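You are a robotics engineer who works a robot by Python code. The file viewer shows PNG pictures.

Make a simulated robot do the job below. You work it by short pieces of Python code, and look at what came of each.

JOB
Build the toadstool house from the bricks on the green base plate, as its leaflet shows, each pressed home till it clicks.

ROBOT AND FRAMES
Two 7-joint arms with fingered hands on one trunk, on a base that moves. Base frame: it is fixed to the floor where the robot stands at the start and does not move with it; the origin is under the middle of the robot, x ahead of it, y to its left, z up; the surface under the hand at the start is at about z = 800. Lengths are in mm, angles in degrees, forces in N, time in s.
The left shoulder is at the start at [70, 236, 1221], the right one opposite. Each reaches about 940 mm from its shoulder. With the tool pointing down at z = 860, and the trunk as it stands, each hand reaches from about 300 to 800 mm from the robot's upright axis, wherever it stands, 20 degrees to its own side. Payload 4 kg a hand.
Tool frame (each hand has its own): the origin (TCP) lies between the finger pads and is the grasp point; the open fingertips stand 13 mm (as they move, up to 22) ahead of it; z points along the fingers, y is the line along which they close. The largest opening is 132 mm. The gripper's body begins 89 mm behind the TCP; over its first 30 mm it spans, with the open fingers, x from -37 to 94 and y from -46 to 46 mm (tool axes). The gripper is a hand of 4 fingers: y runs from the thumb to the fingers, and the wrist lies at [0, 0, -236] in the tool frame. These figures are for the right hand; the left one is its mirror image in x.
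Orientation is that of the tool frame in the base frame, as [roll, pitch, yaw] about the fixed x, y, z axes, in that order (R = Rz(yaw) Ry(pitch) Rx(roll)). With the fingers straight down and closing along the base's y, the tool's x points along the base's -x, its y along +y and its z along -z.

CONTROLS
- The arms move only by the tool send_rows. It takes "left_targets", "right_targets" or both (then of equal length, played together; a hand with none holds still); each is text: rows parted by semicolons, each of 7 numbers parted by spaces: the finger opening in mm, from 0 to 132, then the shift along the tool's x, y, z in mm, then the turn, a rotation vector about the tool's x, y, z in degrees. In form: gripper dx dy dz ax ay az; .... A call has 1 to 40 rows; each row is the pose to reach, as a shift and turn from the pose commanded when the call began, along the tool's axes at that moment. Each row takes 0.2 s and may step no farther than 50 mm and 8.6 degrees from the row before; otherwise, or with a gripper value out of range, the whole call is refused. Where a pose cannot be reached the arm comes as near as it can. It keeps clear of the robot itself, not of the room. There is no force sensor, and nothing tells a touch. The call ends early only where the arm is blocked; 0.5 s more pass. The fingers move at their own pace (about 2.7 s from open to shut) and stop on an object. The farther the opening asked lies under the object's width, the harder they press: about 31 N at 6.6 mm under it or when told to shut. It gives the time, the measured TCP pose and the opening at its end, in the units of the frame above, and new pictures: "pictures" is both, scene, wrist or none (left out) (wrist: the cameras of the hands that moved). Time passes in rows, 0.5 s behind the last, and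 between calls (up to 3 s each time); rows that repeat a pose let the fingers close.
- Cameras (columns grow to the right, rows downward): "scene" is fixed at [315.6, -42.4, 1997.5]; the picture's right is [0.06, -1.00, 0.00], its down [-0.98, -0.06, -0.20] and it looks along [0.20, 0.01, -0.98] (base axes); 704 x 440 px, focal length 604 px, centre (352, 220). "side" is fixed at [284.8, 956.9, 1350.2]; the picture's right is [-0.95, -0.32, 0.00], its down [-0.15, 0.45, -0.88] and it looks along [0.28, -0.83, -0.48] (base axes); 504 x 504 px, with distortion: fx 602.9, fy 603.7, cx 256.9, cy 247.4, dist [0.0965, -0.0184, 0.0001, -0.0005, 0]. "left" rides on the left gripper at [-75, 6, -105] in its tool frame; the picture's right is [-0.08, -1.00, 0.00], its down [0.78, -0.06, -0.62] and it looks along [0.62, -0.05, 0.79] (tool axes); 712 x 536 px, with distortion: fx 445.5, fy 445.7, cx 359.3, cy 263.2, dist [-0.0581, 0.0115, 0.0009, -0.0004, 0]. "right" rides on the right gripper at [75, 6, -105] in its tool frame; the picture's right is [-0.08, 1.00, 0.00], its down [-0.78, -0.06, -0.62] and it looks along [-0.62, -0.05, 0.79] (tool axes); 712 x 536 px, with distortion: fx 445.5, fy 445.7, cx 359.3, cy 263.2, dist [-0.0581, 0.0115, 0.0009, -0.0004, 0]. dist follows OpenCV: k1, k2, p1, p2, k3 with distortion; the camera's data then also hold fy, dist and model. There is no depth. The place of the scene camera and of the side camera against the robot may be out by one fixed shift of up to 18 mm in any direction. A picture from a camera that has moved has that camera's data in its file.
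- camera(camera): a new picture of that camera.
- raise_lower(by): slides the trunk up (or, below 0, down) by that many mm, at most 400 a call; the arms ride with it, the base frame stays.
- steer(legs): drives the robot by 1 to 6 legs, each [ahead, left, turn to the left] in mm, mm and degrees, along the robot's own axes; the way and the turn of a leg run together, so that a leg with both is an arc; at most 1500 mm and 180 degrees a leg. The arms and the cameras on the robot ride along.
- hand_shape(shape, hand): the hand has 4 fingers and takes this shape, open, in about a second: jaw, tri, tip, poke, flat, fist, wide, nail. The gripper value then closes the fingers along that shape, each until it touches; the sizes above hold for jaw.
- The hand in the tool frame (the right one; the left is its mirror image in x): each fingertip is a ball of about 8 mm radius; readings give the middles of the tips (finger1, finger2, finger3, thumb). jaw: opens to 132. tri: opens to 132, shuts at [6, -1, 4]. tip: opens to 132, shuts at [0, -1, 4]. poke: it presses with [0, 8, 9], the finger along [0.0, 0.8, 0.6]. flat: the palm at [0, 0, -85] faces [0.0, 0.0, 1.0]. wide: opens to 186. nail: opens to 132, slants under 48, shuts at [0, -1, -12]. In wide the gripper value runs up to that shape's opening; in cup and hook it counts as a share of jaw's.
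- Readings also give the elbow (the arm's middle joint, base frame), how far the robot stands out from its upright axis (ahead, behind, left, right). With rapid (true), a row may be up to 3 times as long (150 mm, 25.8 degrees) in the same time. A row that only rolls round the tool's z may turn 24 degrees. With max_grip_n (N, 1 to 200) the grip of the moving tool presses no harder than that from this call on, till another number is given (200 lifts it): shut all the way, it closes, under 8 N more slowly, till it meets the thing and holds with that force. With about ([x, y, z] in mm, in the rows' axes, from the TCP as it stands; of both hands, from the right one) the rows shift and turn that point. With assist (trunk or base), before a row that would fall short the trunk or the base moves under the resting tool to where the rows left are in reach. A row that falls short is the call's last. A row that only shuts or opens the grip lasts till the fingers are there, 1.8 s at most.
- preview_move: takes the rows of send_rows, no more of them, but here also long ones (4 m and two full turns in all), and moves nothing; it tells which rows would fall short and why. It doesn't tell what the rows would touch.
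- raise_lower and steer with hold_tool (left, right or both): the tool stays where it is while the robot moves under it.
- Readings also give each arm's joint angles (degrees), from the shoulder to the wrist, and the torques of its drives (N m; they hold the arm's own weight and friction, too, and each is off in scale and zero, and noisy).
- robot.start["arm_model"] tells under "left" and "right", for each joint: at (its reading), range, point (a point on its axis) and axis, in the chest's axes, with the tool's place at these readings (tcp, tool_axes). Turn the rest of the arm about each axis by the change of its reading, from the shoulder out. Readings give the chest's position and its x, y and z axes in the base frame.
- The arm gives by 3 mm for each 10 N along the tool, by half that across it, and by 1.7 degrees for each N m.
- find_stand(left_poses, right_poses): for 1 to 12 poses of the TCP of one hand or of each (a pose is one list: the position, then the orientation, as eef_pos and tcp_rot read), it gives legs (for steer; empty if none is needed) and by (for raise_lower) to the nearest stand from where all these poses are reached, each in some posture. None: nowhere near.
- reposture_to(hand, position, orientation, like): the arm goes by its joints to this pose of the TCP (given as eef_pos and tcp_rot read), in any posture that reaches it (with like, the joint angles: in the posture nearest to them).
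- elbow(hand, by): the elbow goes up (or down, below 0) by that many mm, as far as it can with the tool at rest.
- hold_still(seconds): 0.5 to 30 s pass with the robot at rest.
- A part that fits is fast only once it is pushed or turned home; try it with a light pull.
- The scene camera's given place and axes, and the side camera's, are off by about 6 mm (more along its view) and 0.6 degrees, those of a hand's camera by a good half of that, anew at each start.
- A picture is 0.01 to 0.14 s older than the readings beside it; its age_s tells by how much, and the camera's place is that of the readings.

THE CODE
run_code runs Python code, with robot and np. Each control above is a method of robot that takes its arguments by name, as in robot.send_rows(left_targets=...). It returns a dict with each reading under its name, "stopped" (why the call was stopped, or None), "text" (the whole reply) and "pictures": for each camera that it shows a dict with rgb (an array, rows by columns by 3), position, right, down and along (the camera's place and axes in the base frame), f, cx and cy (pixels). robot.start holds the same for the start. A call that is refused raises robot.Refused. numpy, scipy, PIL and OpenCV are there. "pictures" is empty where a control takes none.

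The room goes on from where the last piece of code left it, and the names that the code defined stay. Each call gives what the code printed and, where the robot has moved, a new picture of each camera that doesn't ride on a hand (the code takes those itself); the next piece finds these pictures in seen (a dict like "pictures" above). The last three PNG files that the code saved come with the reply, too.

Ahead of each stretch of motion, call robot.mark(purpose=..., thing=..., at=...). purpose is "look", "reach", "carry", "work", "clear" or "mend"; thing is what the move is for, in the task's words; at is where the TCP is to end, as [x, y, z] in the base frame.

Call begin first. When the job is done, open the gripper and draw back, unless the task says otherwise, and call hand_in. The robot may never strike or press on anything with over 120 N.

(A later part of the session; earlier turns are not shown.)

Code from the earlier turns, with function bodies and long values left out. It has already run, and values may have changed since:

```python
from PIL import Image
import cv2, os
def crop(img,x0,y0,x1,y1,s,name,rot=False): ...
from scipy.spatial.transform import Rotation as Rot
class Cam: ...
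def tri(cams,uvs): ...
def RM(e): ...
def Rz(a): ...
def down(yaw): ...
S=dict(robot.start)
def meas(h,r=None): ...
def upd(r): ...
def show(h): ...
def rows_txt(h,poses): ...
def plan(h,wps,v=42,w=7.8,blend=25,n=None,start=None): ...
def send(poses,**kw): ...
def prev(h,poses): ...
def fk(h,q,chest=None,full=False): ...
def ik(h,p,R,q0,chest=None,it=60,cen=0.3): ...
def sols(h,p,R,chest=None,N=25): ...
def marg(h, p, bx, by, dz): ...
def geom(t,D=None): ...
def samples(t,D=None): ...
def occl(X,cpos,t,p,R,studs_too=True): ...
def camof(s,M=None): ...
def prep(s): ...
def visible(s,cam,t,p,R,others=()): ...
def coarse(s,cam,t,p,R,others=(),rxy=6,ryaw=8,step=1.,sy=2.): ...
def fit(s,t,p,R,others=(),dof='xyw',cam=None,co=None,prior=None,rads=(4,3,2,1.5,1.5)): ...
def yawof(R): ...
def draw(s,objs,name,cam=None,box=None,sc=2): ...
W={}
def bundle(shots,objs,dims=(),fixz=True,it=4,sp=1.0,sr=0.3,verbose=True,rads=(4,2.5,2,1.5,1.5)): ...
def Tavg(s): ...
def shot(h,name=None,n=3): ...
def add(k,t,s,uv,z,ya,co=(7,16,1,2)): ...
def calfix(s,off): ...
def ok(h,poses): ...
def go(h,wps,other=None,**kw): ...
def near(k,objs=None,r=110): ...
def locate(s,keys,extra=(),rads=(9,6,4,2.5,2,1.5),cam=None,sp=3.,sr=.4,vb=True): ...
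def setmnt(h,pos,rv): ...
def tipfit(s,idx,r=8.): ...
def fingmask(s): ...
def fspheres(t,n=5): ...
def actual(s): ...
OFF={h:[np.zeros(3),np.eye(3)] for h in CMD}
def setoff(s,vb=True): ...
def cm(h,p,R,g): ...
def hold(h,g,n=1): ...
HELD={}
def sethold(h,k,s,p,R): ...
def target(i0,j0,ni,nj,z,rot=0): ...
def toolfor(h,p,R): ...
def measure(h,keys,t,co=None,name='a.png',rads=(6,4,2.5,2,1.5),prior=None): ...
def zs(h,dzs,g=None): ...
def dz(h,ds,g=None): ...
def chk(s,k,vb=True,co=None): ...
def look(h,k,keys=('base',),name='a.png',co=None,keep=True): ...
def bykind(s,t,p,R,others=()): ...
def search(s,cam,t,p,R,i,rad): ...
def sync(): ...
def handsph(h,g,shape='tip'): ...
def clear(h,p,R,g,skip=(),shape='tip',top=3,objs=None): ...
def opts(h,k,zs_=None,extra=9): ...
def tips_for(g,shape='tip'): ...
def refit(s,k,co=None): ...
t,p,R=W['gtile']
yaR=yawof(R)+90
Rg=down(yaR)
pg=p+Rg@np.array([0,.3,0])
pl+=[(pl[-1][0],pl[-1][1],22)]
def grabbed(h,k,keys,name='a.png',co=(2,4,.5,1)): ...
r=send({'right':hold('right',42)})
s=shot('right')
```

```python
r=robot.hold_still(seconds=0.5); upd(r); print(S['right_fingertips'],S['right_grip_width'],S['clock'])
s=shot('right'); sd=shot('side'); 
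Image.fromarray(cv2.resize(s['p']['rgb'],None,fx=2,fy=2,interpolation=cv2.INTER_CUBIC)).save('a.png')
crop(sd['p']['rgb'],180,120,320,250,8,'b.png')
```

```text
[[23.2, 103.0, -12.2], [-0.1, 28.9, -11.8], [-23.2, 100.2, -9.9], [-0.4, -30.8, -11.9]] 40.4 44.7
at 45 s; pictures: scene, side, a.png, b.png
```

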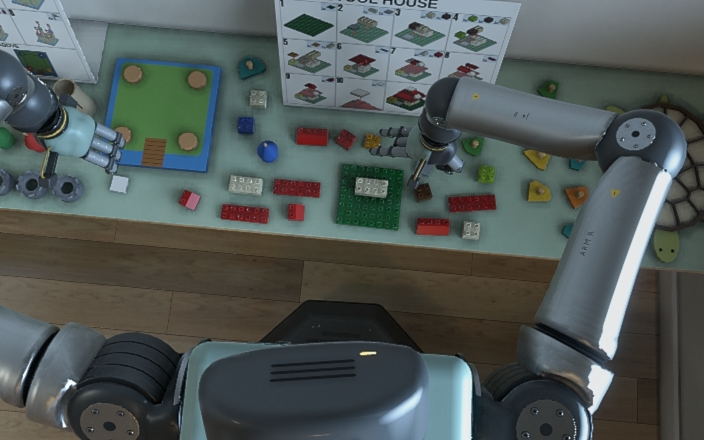

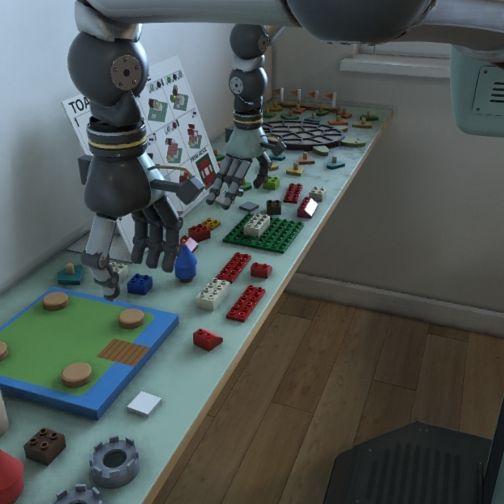

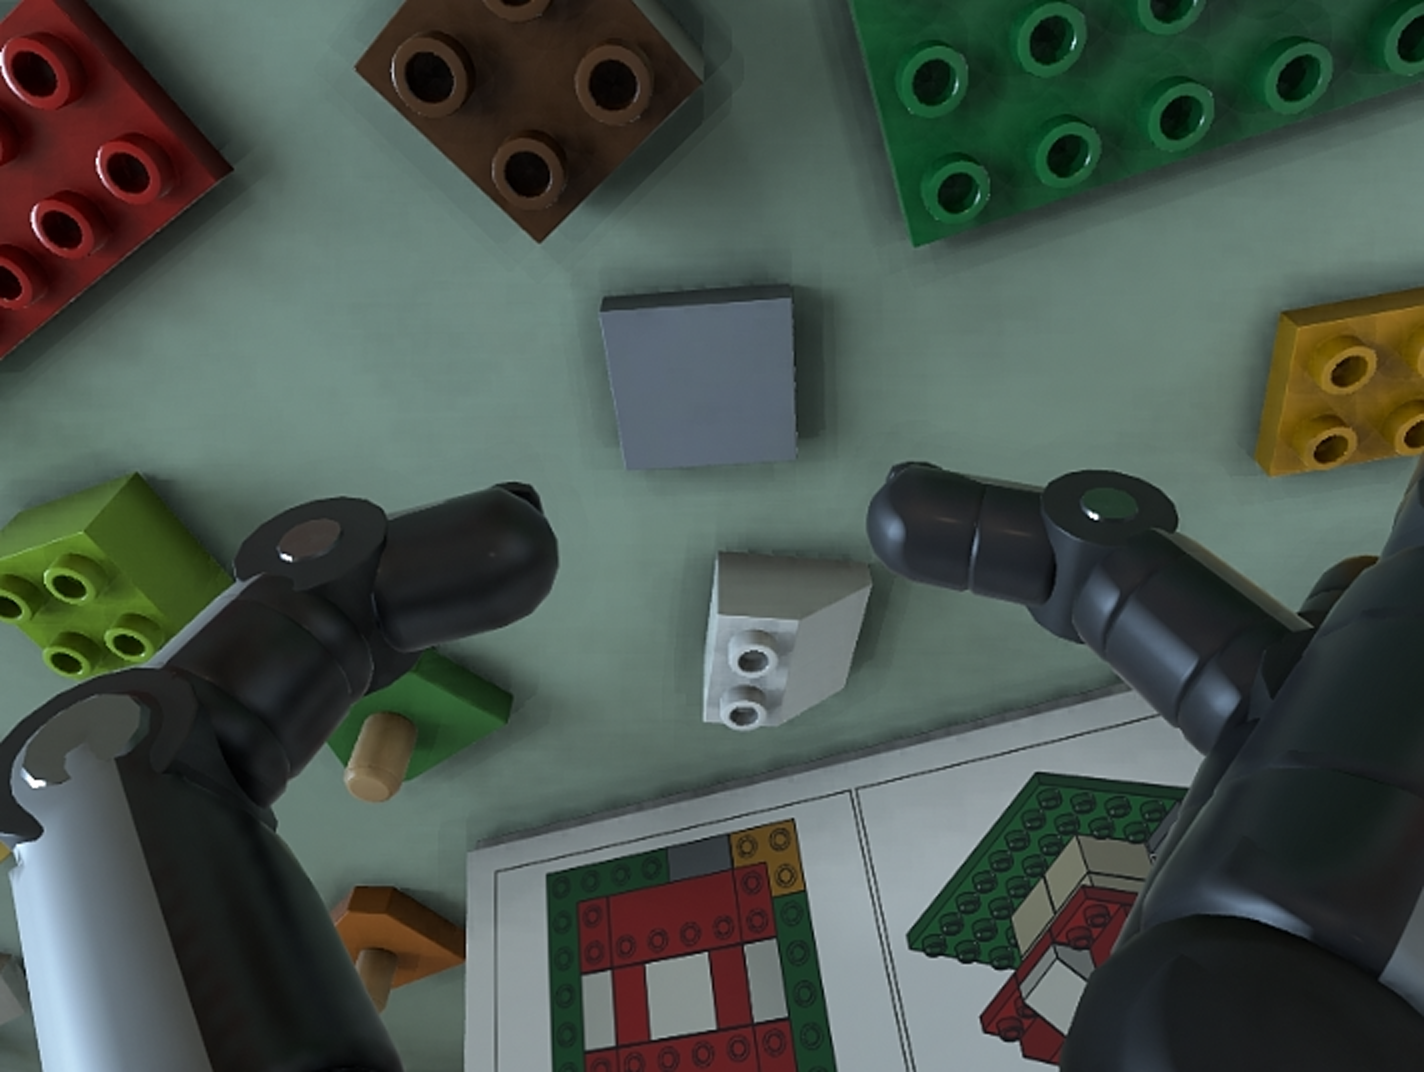

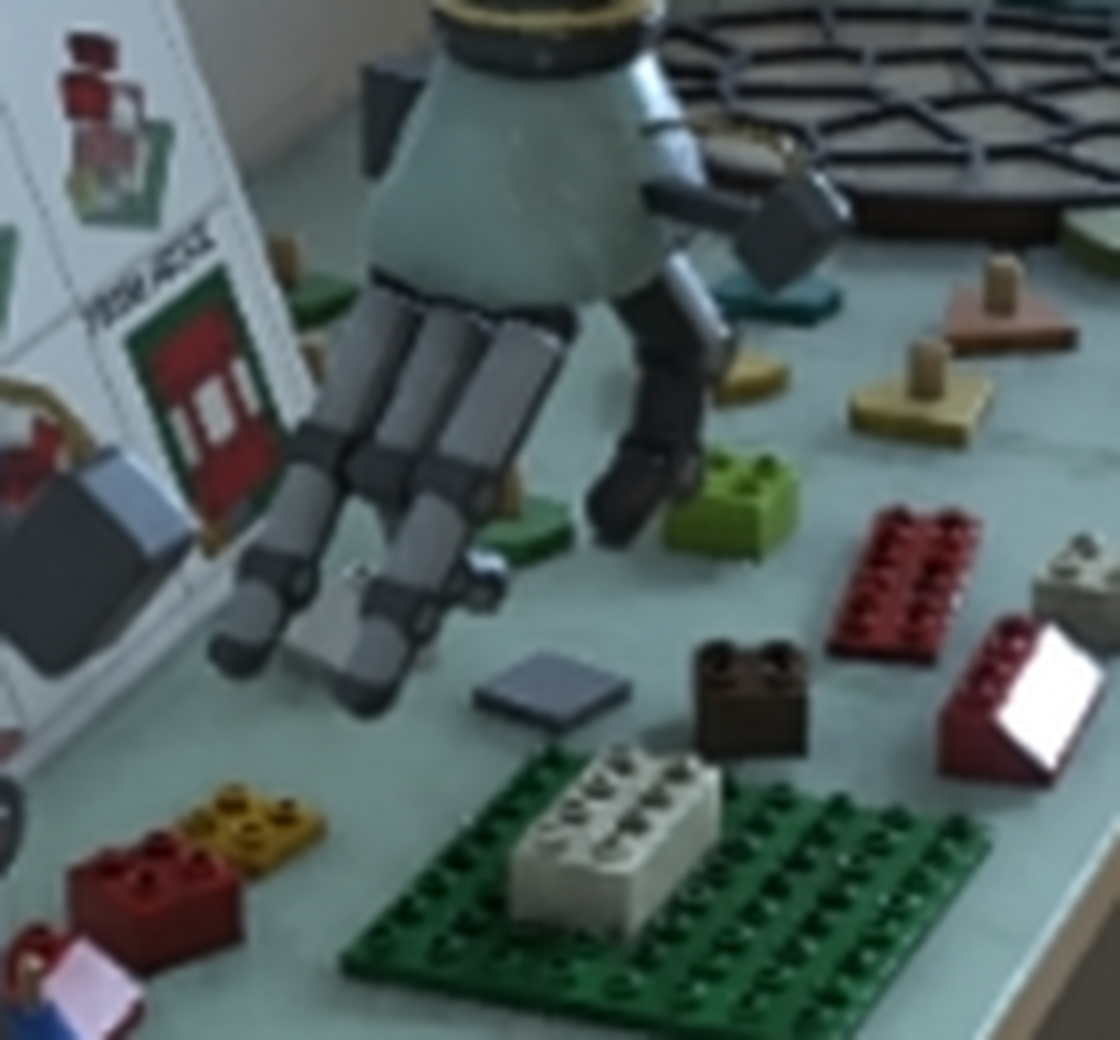

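```python
r=robot.hand_shape(shape='tip',hand='right'); upd(r)
t,p,R=W['gtile']; yaR=yawof(R)+90; Rg=down(yaR); pg=p+Rg@np.array([0,.8,0])
robot.mark(purpose='reach',thing='grey 2x2 tile',at=[float(pg[0]),float(pg[1]),814.4])
pl=hold('right',38)+[cm('right',pg+[0,0,z],Rg,38) for z in(30,23,18,15.5,14.5)]
r=send({'right':pl},max_grip_n=6)
s=grabbed('right','gtile',['ws1','br_a','lime','p3','base'],name=None)
```

```text
right t 49.5 pos [ 676.1 -183.7  814.6] err [ 1.07 -0.64  0.8 ] rot err [-0.06  0.07  0.22] grip 39.7 stopped None
locate n 571 / 597 rms 0.46 shift [-0.36 -0.69 -0.18  0.1  -0.01  0.03] mount [  75.42    6.13 -105.02] [-0.15  0.02 -0.05]
actual [ 675.4  -184.08  814.29] cmd-actual [-0.37  1.02 -0.5 ] [-0.01 -0.06 -0.31]
gtile [ 0.26 -0.03 -0.25] [ 0.54 -0.46  0.19] 72 0.41 tips [ 23.2 103.  -12.2   0.4  27.    5.4 -23.   98.1  -8.4   0.2 -28.5   3.4]
in hand [ 0.35 -0.31 14.55] tilt/yaw [  0.27   0.69 -89.98]
at 50 s; pictures: scene, side
```

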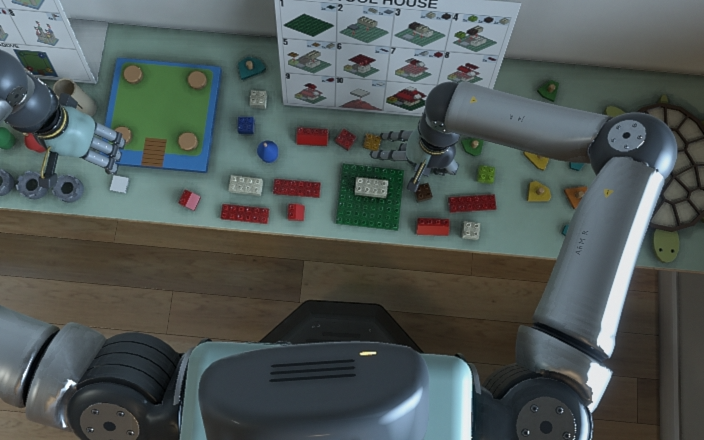

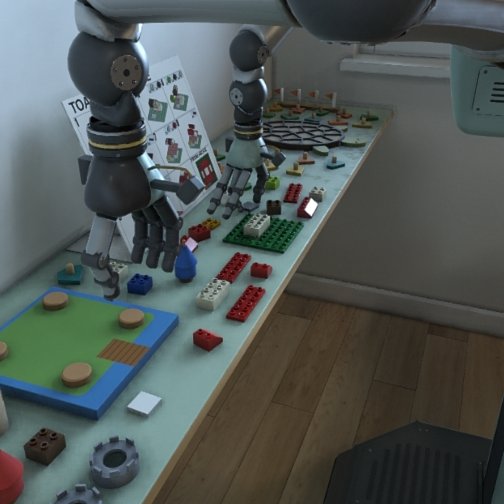

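```python
r=send({'right':hold('right',0,2)},max_grip_n=6)
s=grabbed('right','gtile',['ws1','br_a','lime','p3','base'])
```

```text
right t 50.4 pos [ 676.  -183.9  815.1] err [ 0.97 -0.84  1.3 ] rot err [-0.15  0.11  0.22] grip 26.0 stopped None
locate n 588 / 612 rms 0.49 shift [-0.36 -0.74 -0.34  0.12 -0.01  0.04] mount [  75.4     6.08 -104.86] [-0.17  0.03 -0.06]
actual [ 675.29 -184.29  814.58] cmd-actual [-0.27  1.23 -0.79] [ 0.03 -0.07 -0.32]
gtile [ 0.2  -0.11 -0.35] [0.3  0.05 0.15] 63 0.37 tips [ 23.2 103.  -12.2   0.6  21.4   4.6 -23.   98.1  -8.4  -0.3 -22.7   3.5]
in hand [ 0.35 -0.15 14.93] tilt/yaw [ -0.14   0.35 -90.03]
at 50 s; pictures: scene, side, a.png
```

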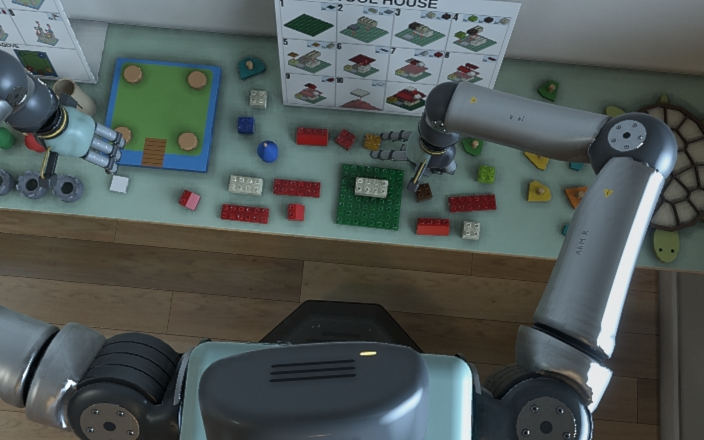

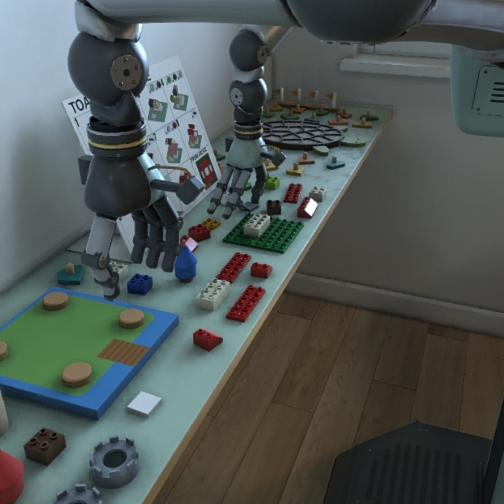

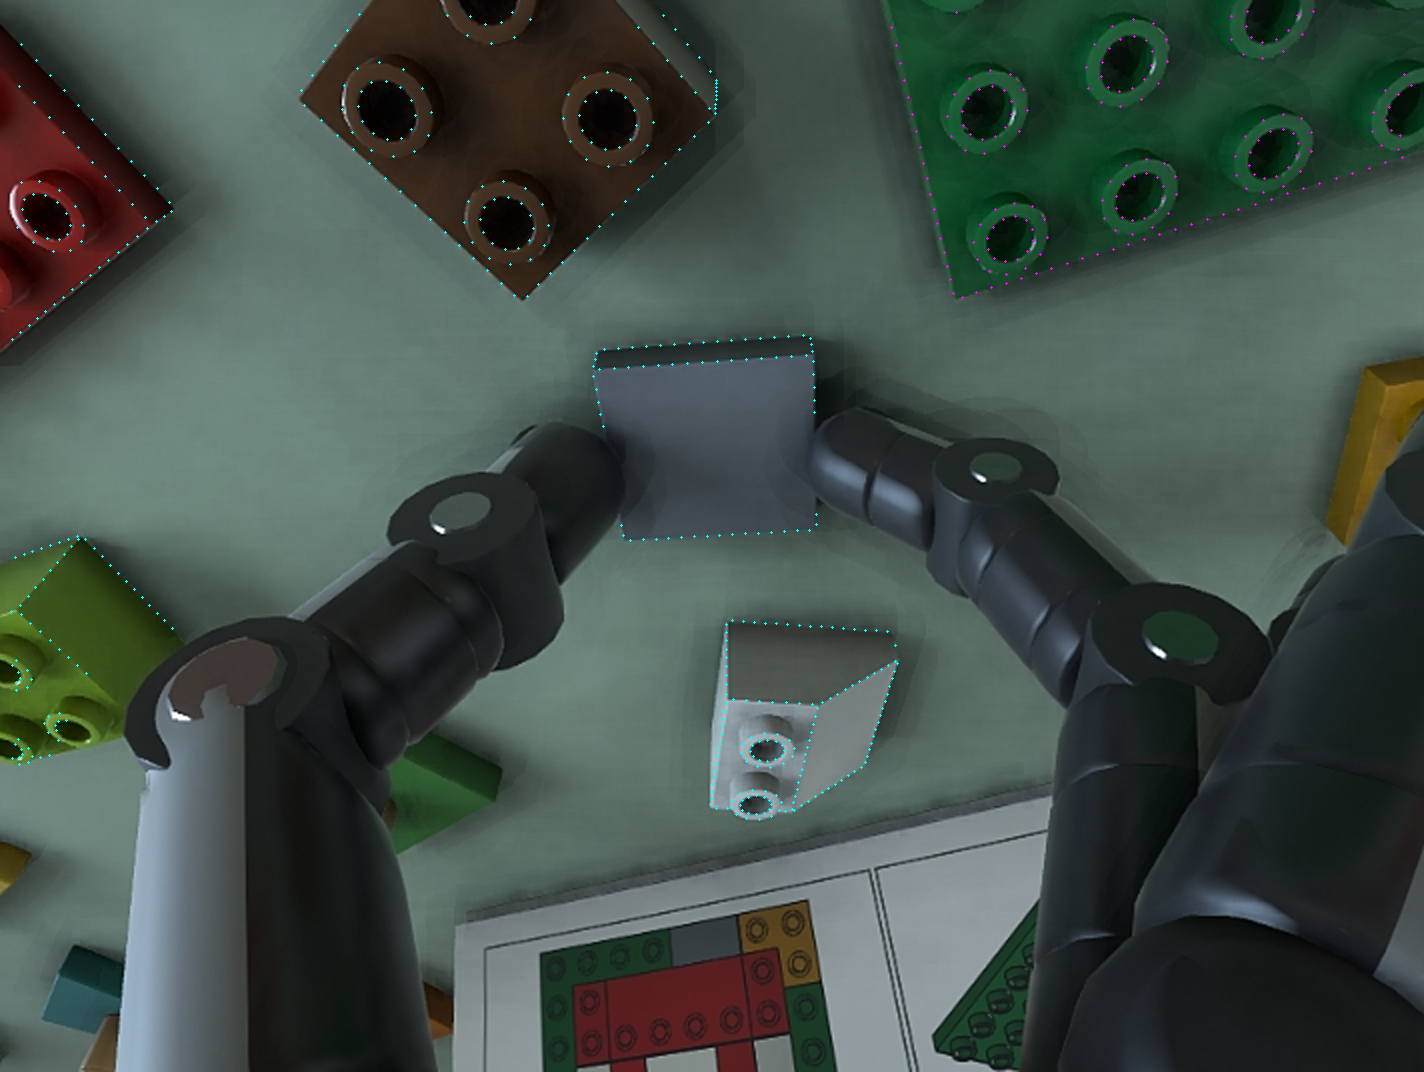

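```python
pt,Rt=target(2,0,2,2,6.4)
robot.mark(purpose='carry',thing='grey 2x2 tile',at=[float(pt[0]),float(pt[1]),825])
r=send({'right':dz('right',[4,12])})
s=shot('right'); locate(s,['ws1','br_a','lime','p3','base']); setoff(s); pa,Ra=actual(s)
k,pb,Rb=HELD['right']
p2,R2,inf=fit(s,'t22',pa+Ra@pb,Ra@Rb,cam=s['cam'],dof='xyzuvw',prior=[3,3,3,6,6,5]); print(p2,inf['n'],inf['rms'],s['tips'].ravel()); sethold('right',k,s,p2,R2)
draw(s,[['t22',p2,R2]],'a.png',cam=s['cam'])
```

```text
right t 51.3 pos [ 676.3 -182.7  826. ] err [1.27 0.36 0.2 ] rot err [-0.06  0.07  0.22] grip 17.9 stopped None
locate n 657 / 690 rms 0.50 shift [-0.3  -0.84  0.08  0.12 -0.    0.1 ] mount [  75.31    6.01 -105.28] [-0.16  0.03 -0.12]
actual [ 675.19 -183.91  826.47] cmd-actual [-0.16  0.85 -0.68] [-0.   -0.1  -0.35]
[ 672.84 -183.5   814.26] 12 0.4 [ 22.8  96.   -7.1   0.3  16.5   5.  -22.2  96.1  -6.1   0.  -18.2   3.2]
in hand [ 2.35 -0.35 12.22] tilt/yaw [ -2.48   0.63 -91.67]
at 52 s; pictures: scene, side, a.png
```

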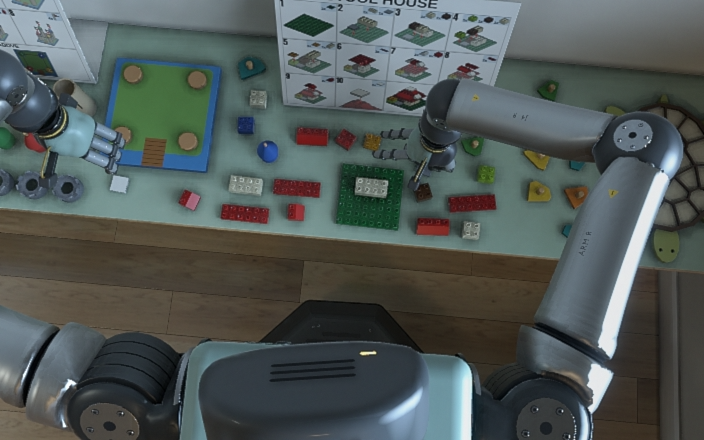

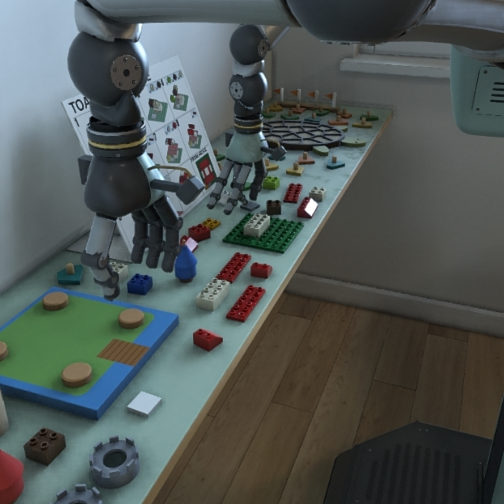

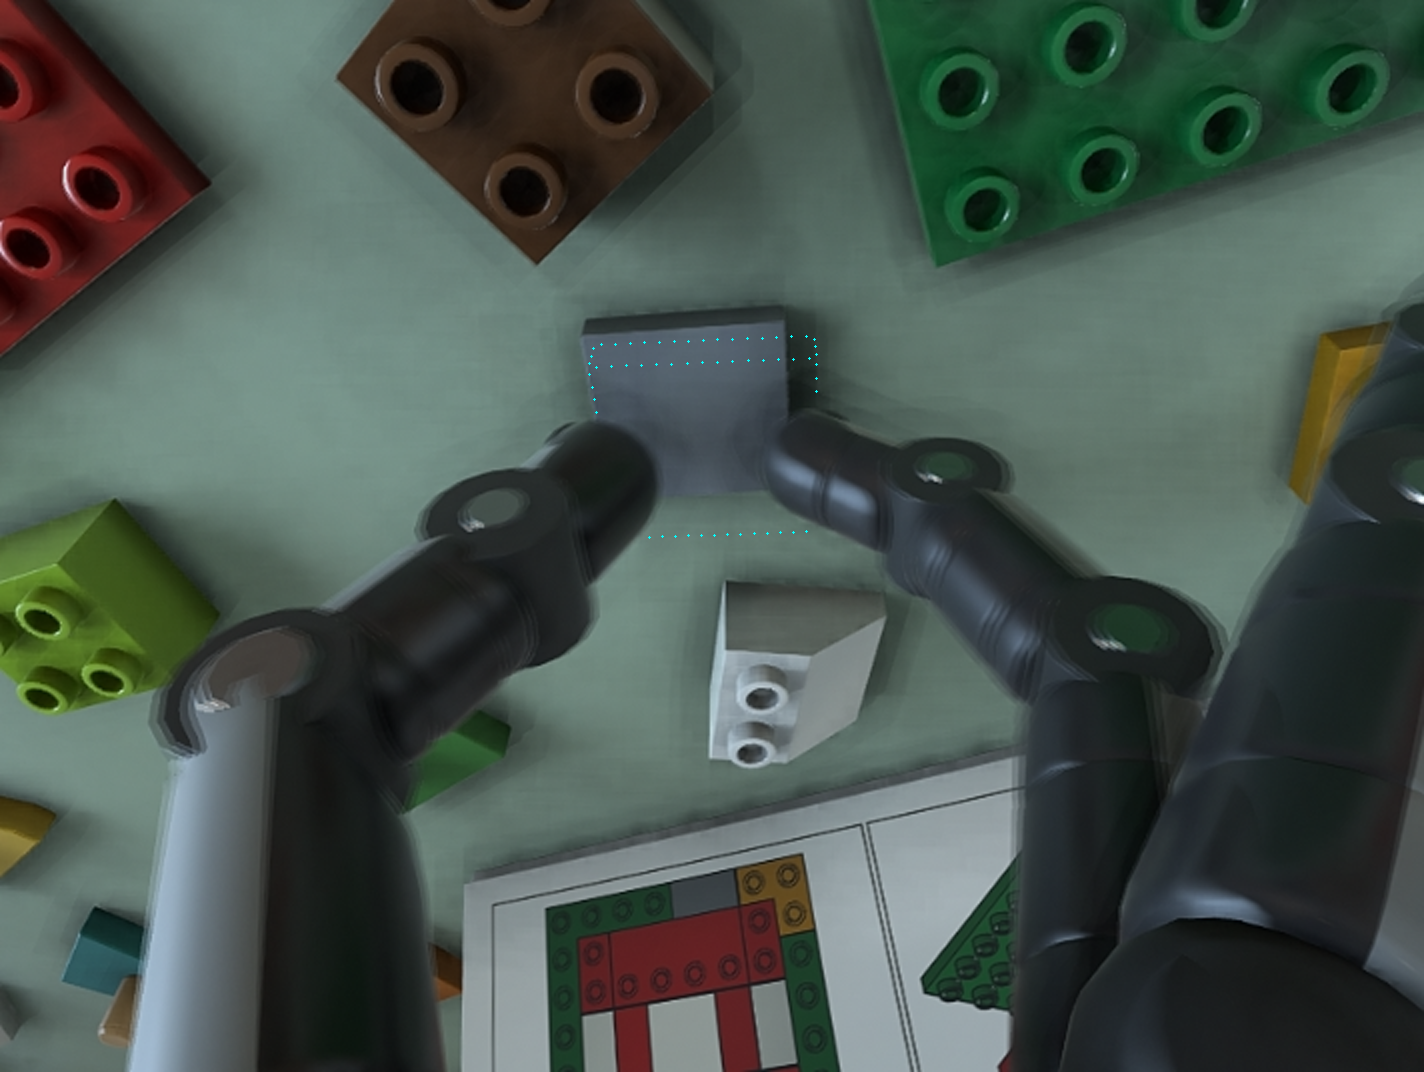

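```python
locate(s,['ws1','br_a','lime','p3','base'],vb=False); refit(s,'gtile',co=(3,4,.5,1))
t,p,R=W['gtile']; yaR=yawof(R)+90; Rg=down(yaR); pg=p+Rg@np.array([0,.6,0])
robot.mark(purpose='mend',thing='grey 2x2 tile (grip it lower)',at=[float(pg[0]),float(pg[1]),813.5])
pl=hold('right',38)+[cm('right',pg+[0,0,z],Rg,38) for z in(19,15.5,14.2)]
pl+=[cm('right',pg+[0,0,14.2],Rg,0)]*2+[cm('right',pg+[0,0,z],Rg,0) for z in(12.5,11)]
r=send({'right':pl},max_grip_n=4)
o=[x.copy() for x in OFF['right']]
s=grabbed('right','gtile',['ws1','br_a','lime','p3','base'])
```

```text
gtile moved [-1.02 -3.04  0.  ] 0.06 57 0.38
right t 54.8 pos [ 674.4 -186.3  814.3] err [ 0.68 -0.44  3.98] rot err [-0.26 -0.34 -0.12] grip 25.9 stopped None
locate n 597 / 629 rms 0.51 shift [-0.27 -0.18  0.07  0.12 -0.05  0.03] mount [  75.5     6.65 -105.27] [-0.18 -0.01 -0.05]
actual [ 673.77 -186.43  814.4 ] cmd-actual [-0.05  0.57 -4.07] [0.19 0.28 0.01]
gtile [ 0.2   0.07 -0.38] [ 0.44 -0.05  0.3 ] 59 0.43 tips [ 22.8  97.5  -7.    0.4  20.    5.2 -23.9  96.4  -6.4  -0.1 -22.1   2.9]
in hand [-0.26 -0.68 14.78] tilt/yaw [ -0.52   0.5  -89.35]
at 55 s; pictures: scene, side, a.png
```

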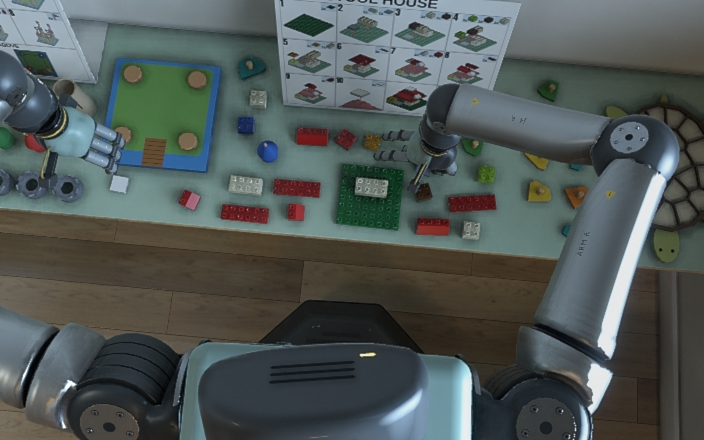

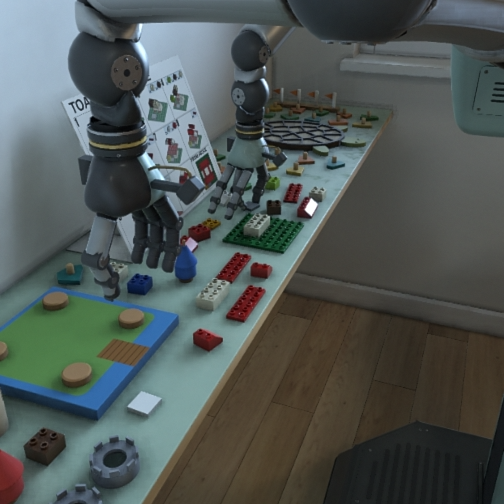

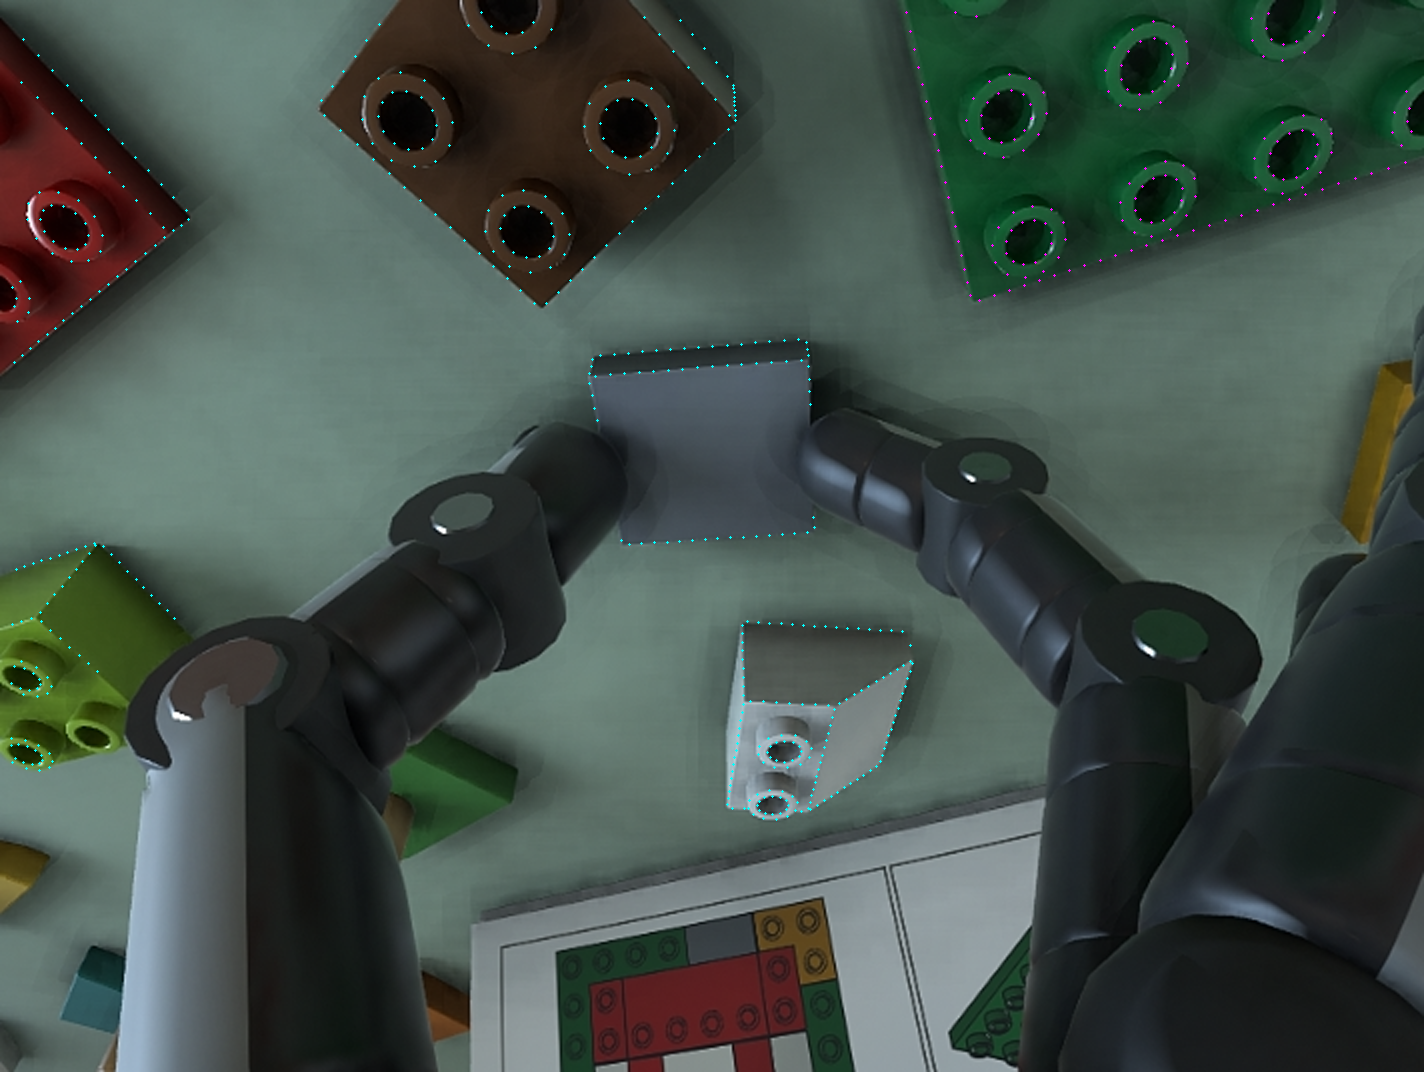

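```python
OFF['right']=o
r=send({'right':dz('right',[3,5,8,12])})
s=shot('right',n=1); locate(s,['ws1','br_a','lime','p3','base']); setoff(s); pa,Ra=actual(s)
k,pb,Rb=HELD['right']
p2,R2,inf=fit(s,'t22',pa+Ra@pb,Ra@Rb,cam=s['cam'],dof='xyzuvw',prior=[3,3,3,6,6,5]); print(p2,inf['n'],inf['rms'],s['tips'].ravel())
draw(s,[['t22',p2,R2]],'a.png',cam=s['cam'])
```

```text
right t 56.1 pos [ 672.5 -186.5  823.1] err [-1.22 -0.64  0.78] rot err [-0.13 -0.28 -0.12] grip 18.4 stopped None
locate n 648 / 676 rms 0.48 shift [ 0.14 -0.38  0.08  0.12 -0.01  0.05] mount [  75.04    6.58 -105.28] [-0.17  0.03 -0.07]
actual [ 672.86 -187.07  823.24] cmd-actual [ 0.86  1.21 -0.91] [0.06 0.25 0.02]
[ 672.61 -187.21  807.88] 21 0.54 [ 23.3  92.9  -4.8   0.5  14.3   3.7 -23.   93.1  -4.    0.2 -17.7   2.4]
at 56 s; pictures: scene, side, a.png
```

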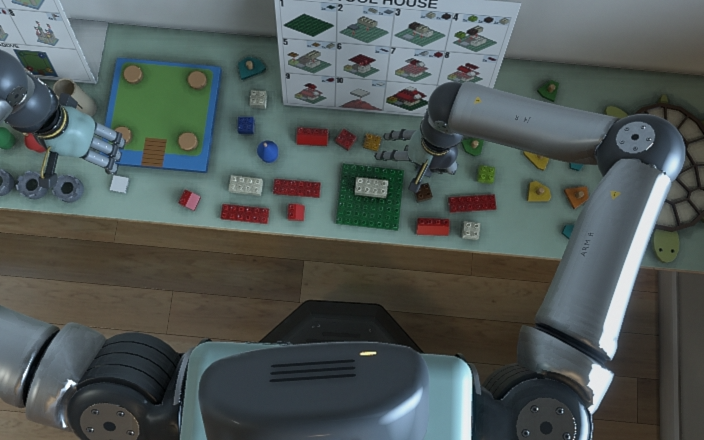

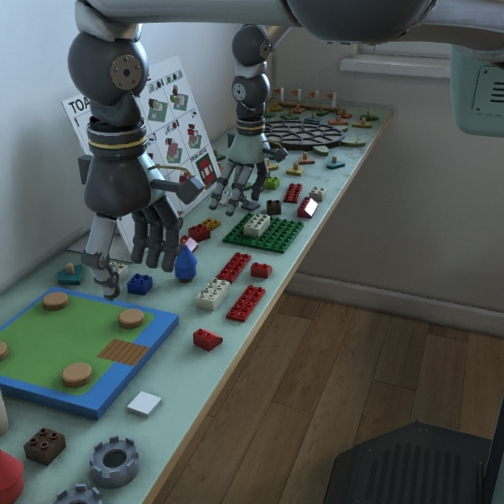

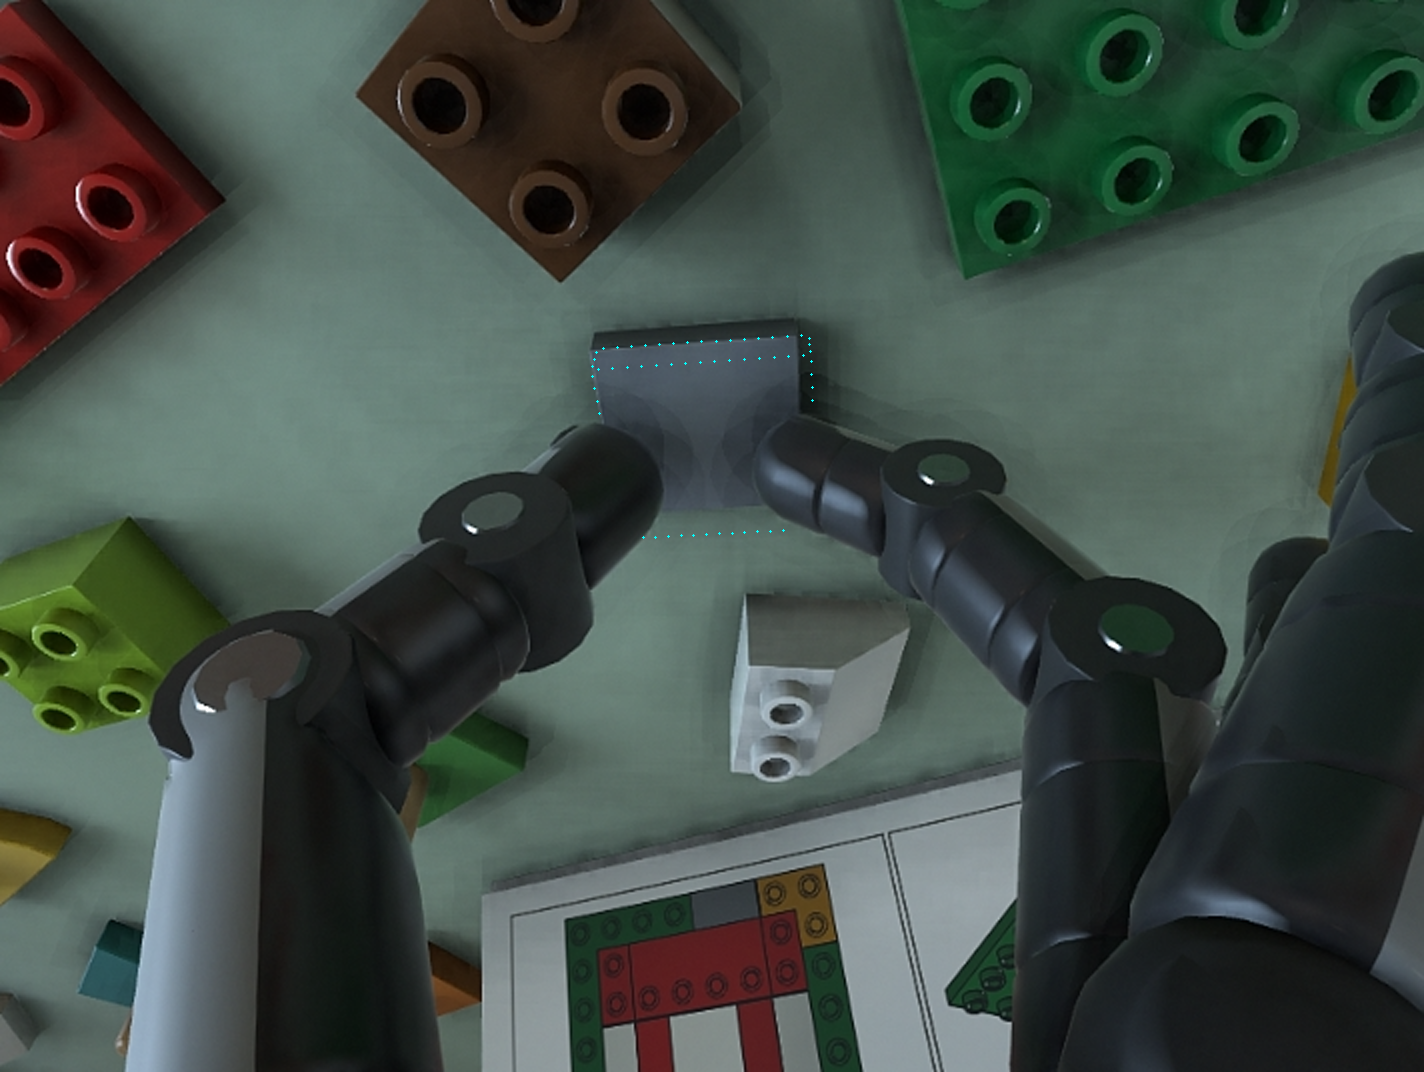

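```python
refit(s,'gtile',co=(3,4,.5,1))
_fs=fspheres
def fspheres(t,n=5):
    if t[2]>-8 or abs(t[1])>85: return _fs(t,n)
    th=t[1]<0; sg=-1 if th else 1; a=abs(t[1])
    ch=[(t,9.7 if th else 8),(np.array([t[0],sg*(a+21),-24.]),11),(np.array([t[0],sg*(np.interp(a,[8,30],[46,56])+(8 if th else 0)),-52]),13.5),(np.array([t[0],sg*34,-88]),14)]
    return [(A+(B-A)*u,r0+(r1-r0)*u) for (A,r0),(B,r1) in zip(ch[:-1],ch[1:]) for u in np.linspace(0,1,n)]
def tips_for(g,shape='tip'):
    a=g/2+8.3
    if shape=='jaw': return [np.array([x,a,5.]) for x in(23,0,-23)]+[np.array([0,-a-.5,4.])]
    z=-12. if shape=='nail' else 5.
    return [np.array([23,99,-8.]),np.array([0,a,z]),np.array([-23,99,-8.]),np.array([0,-a-1.3,min(z,4.)])]
t,p,R=W['gtile']; yaR=yawof(R)+90; Rg=down(yaR); pg=p+Rg@np.array([0,-3,0])
print(clear('right',pg+[0,0,-2.5],Rg,45,skip=['gtile'],shape='nail'))
robot.mark(purpose='mend',thing='grey 2x2 tile (take it with the nails)',at=[float(pg[0]),float(pg[1]),797.5])
r=send({'right':[cm('right',pg+[0,0,z],Rg,30) for z in(28,30)]},max_grip_n=200)
r=robot.hand_shape(shape='nail',hand='right'); upd(r)
r=send({'right':hold('right',45)+[cm('right',pg+[0,0,z],Rg,45) for z in(24,16,9,4)]})
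s=shot('right',n=1); print(s['tips']); locate(s,['ws1','br_a','lime','p3','base']); setoff(s)
draw(s,[W['gtile']],'a.png',cam=s['cam'])
```

```text
gtile moved [-0.85 -1.84  0.  ] -0.63 55 0.44
[(5.9, 'yel', 'f3'), (6.5, 'base', 'f1'), (27.8, 'br_a', 'th')]
right t 57.2 pos [ 673.2 -191.5  829.1] err [ 0.5  -0.76  0.01] rot err [-0.35 -0.15  0.14] grip 29.2 stopped None
right t 61.6 pos [ 674.3 -190.7  804.7] err [1.6  0.04 1.61] rot err [-0.47  0.1   0.14] grip 42.9 stopped None
[[ 22.7 100.9 -10.5]
 [  0.5  30.5 -10.5]
 [-23.7 100.8 -10.7]
 [  0.4 -31.7 -11.5]]
locate n 522 / 558 rms 0.54 shift [-0.51 -0.28  0.45  0.16 -0.12  0.01] mount [  75.69    6.47 -105.64] [-0.24 -0.06 -0.03]
actual [ 673.12 -191.22  804.23] cmd-actual [-0.41  0.49 -1.15] [ 0.25  0.03 -0.21]
at 62 s; pictures: scene, side, a.png
```

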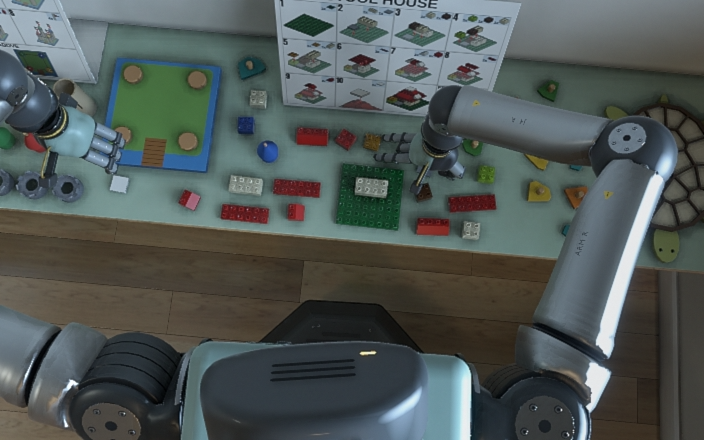

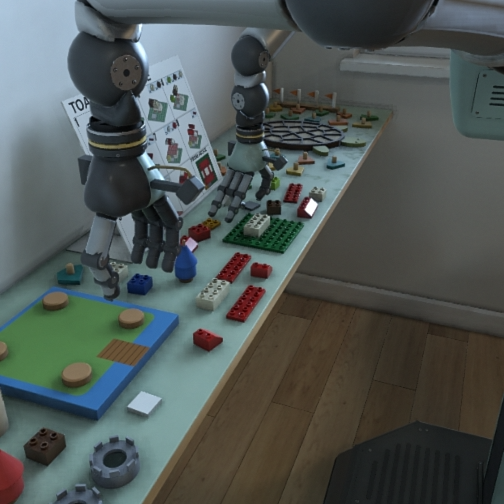

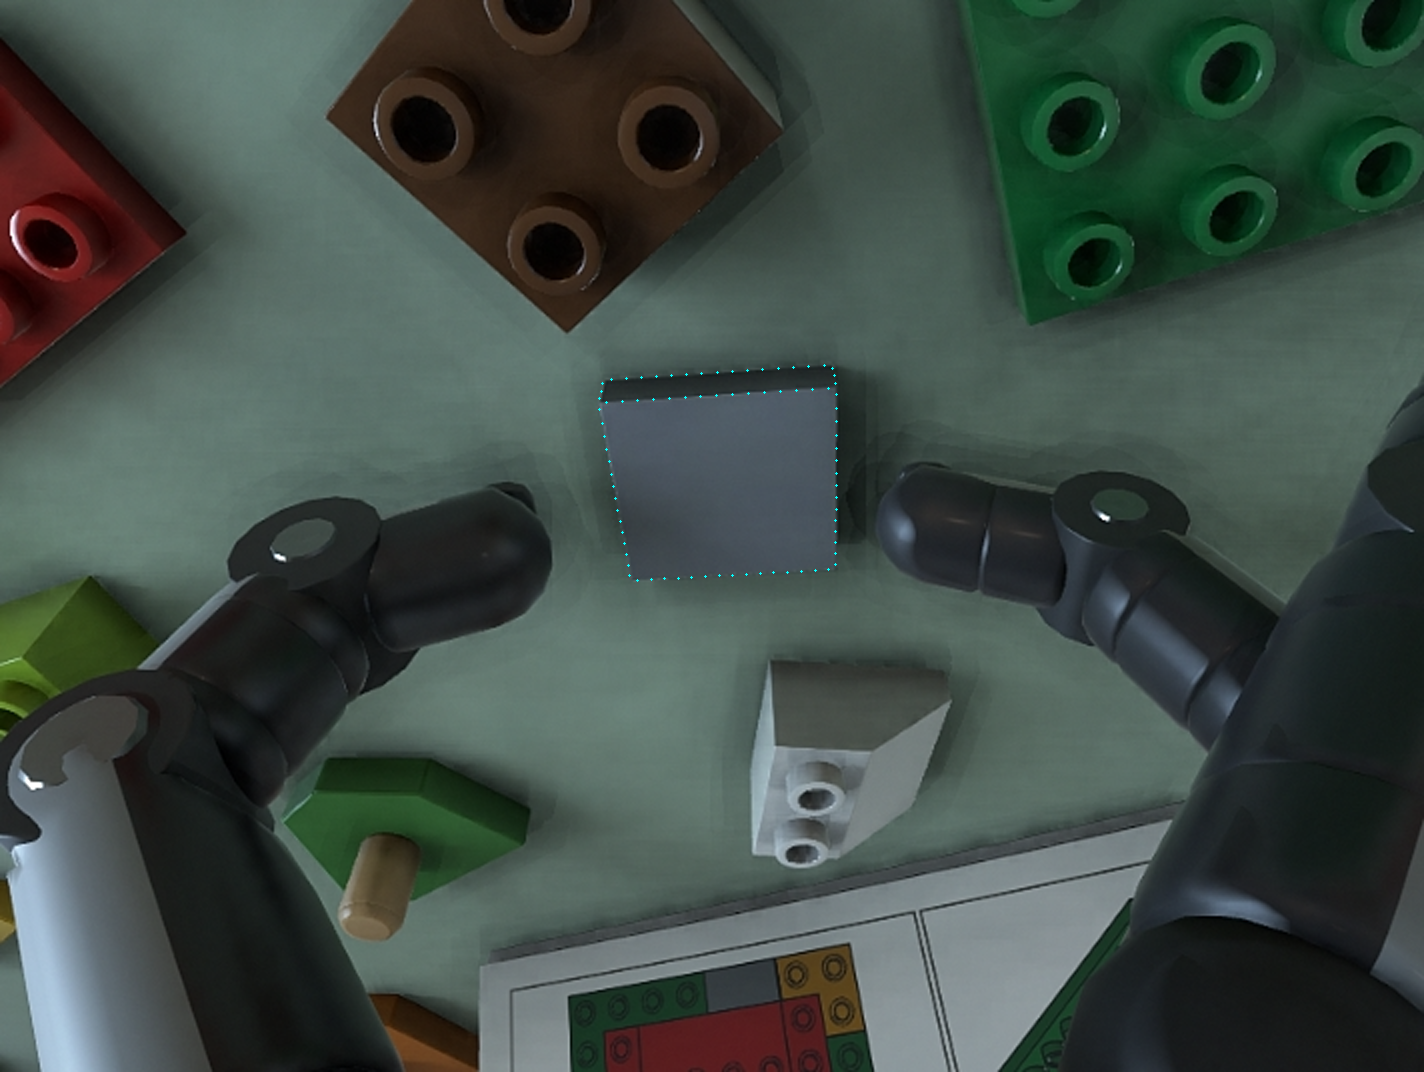

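```python
o=[x.copy() for x in OFF['right']]
pl=[cm('right',pg+[0,0,z],Rg,45) for z in(0,-3,-4.5)]
pl+=[(pl[-1][0],pl[-1][1],0)]*2
r=send({'right':pl},max_grip_n=5)
s=grabbed('right','gtile',['ws1','br_a','lime','p3','base'],co=(4,4,.5,1))
```

```text
right t 63.2 pos [ 672.8 -193.4  797.6] err [ 1.37 -1.94  3.25] rot err [-0.13 -0.28 -0.24] grip 32.3 stopped None
locate n 497 / 529 rms 0.51 shift [-0.31 -0.18 -0.23  0.16 -0.08  0.04] mount [  75.53    6.62 -104.97] [-0.22 -0.02 -0.06]
actual [ 672.3  -192.68  796.76] cmd-actual [-0.87  1.22 -2.41] [-0.   0.3  0.1]
gtile [-1.23 -4.13 -0.5 ] [-0.1  -0.01 -0.49] 61 0.33 tips [ 22.7 100.9 -10.5   0.5  21.8 -11.2 -23.7 100.8 -10.7  -0.2 -24.9 -12.9]
in hand [ 0.44 -0.75 -2.74] tilt/yaw [ -0.12  -0.42 -90.19]
at 63 s; pictures: scene, side, a.png
```

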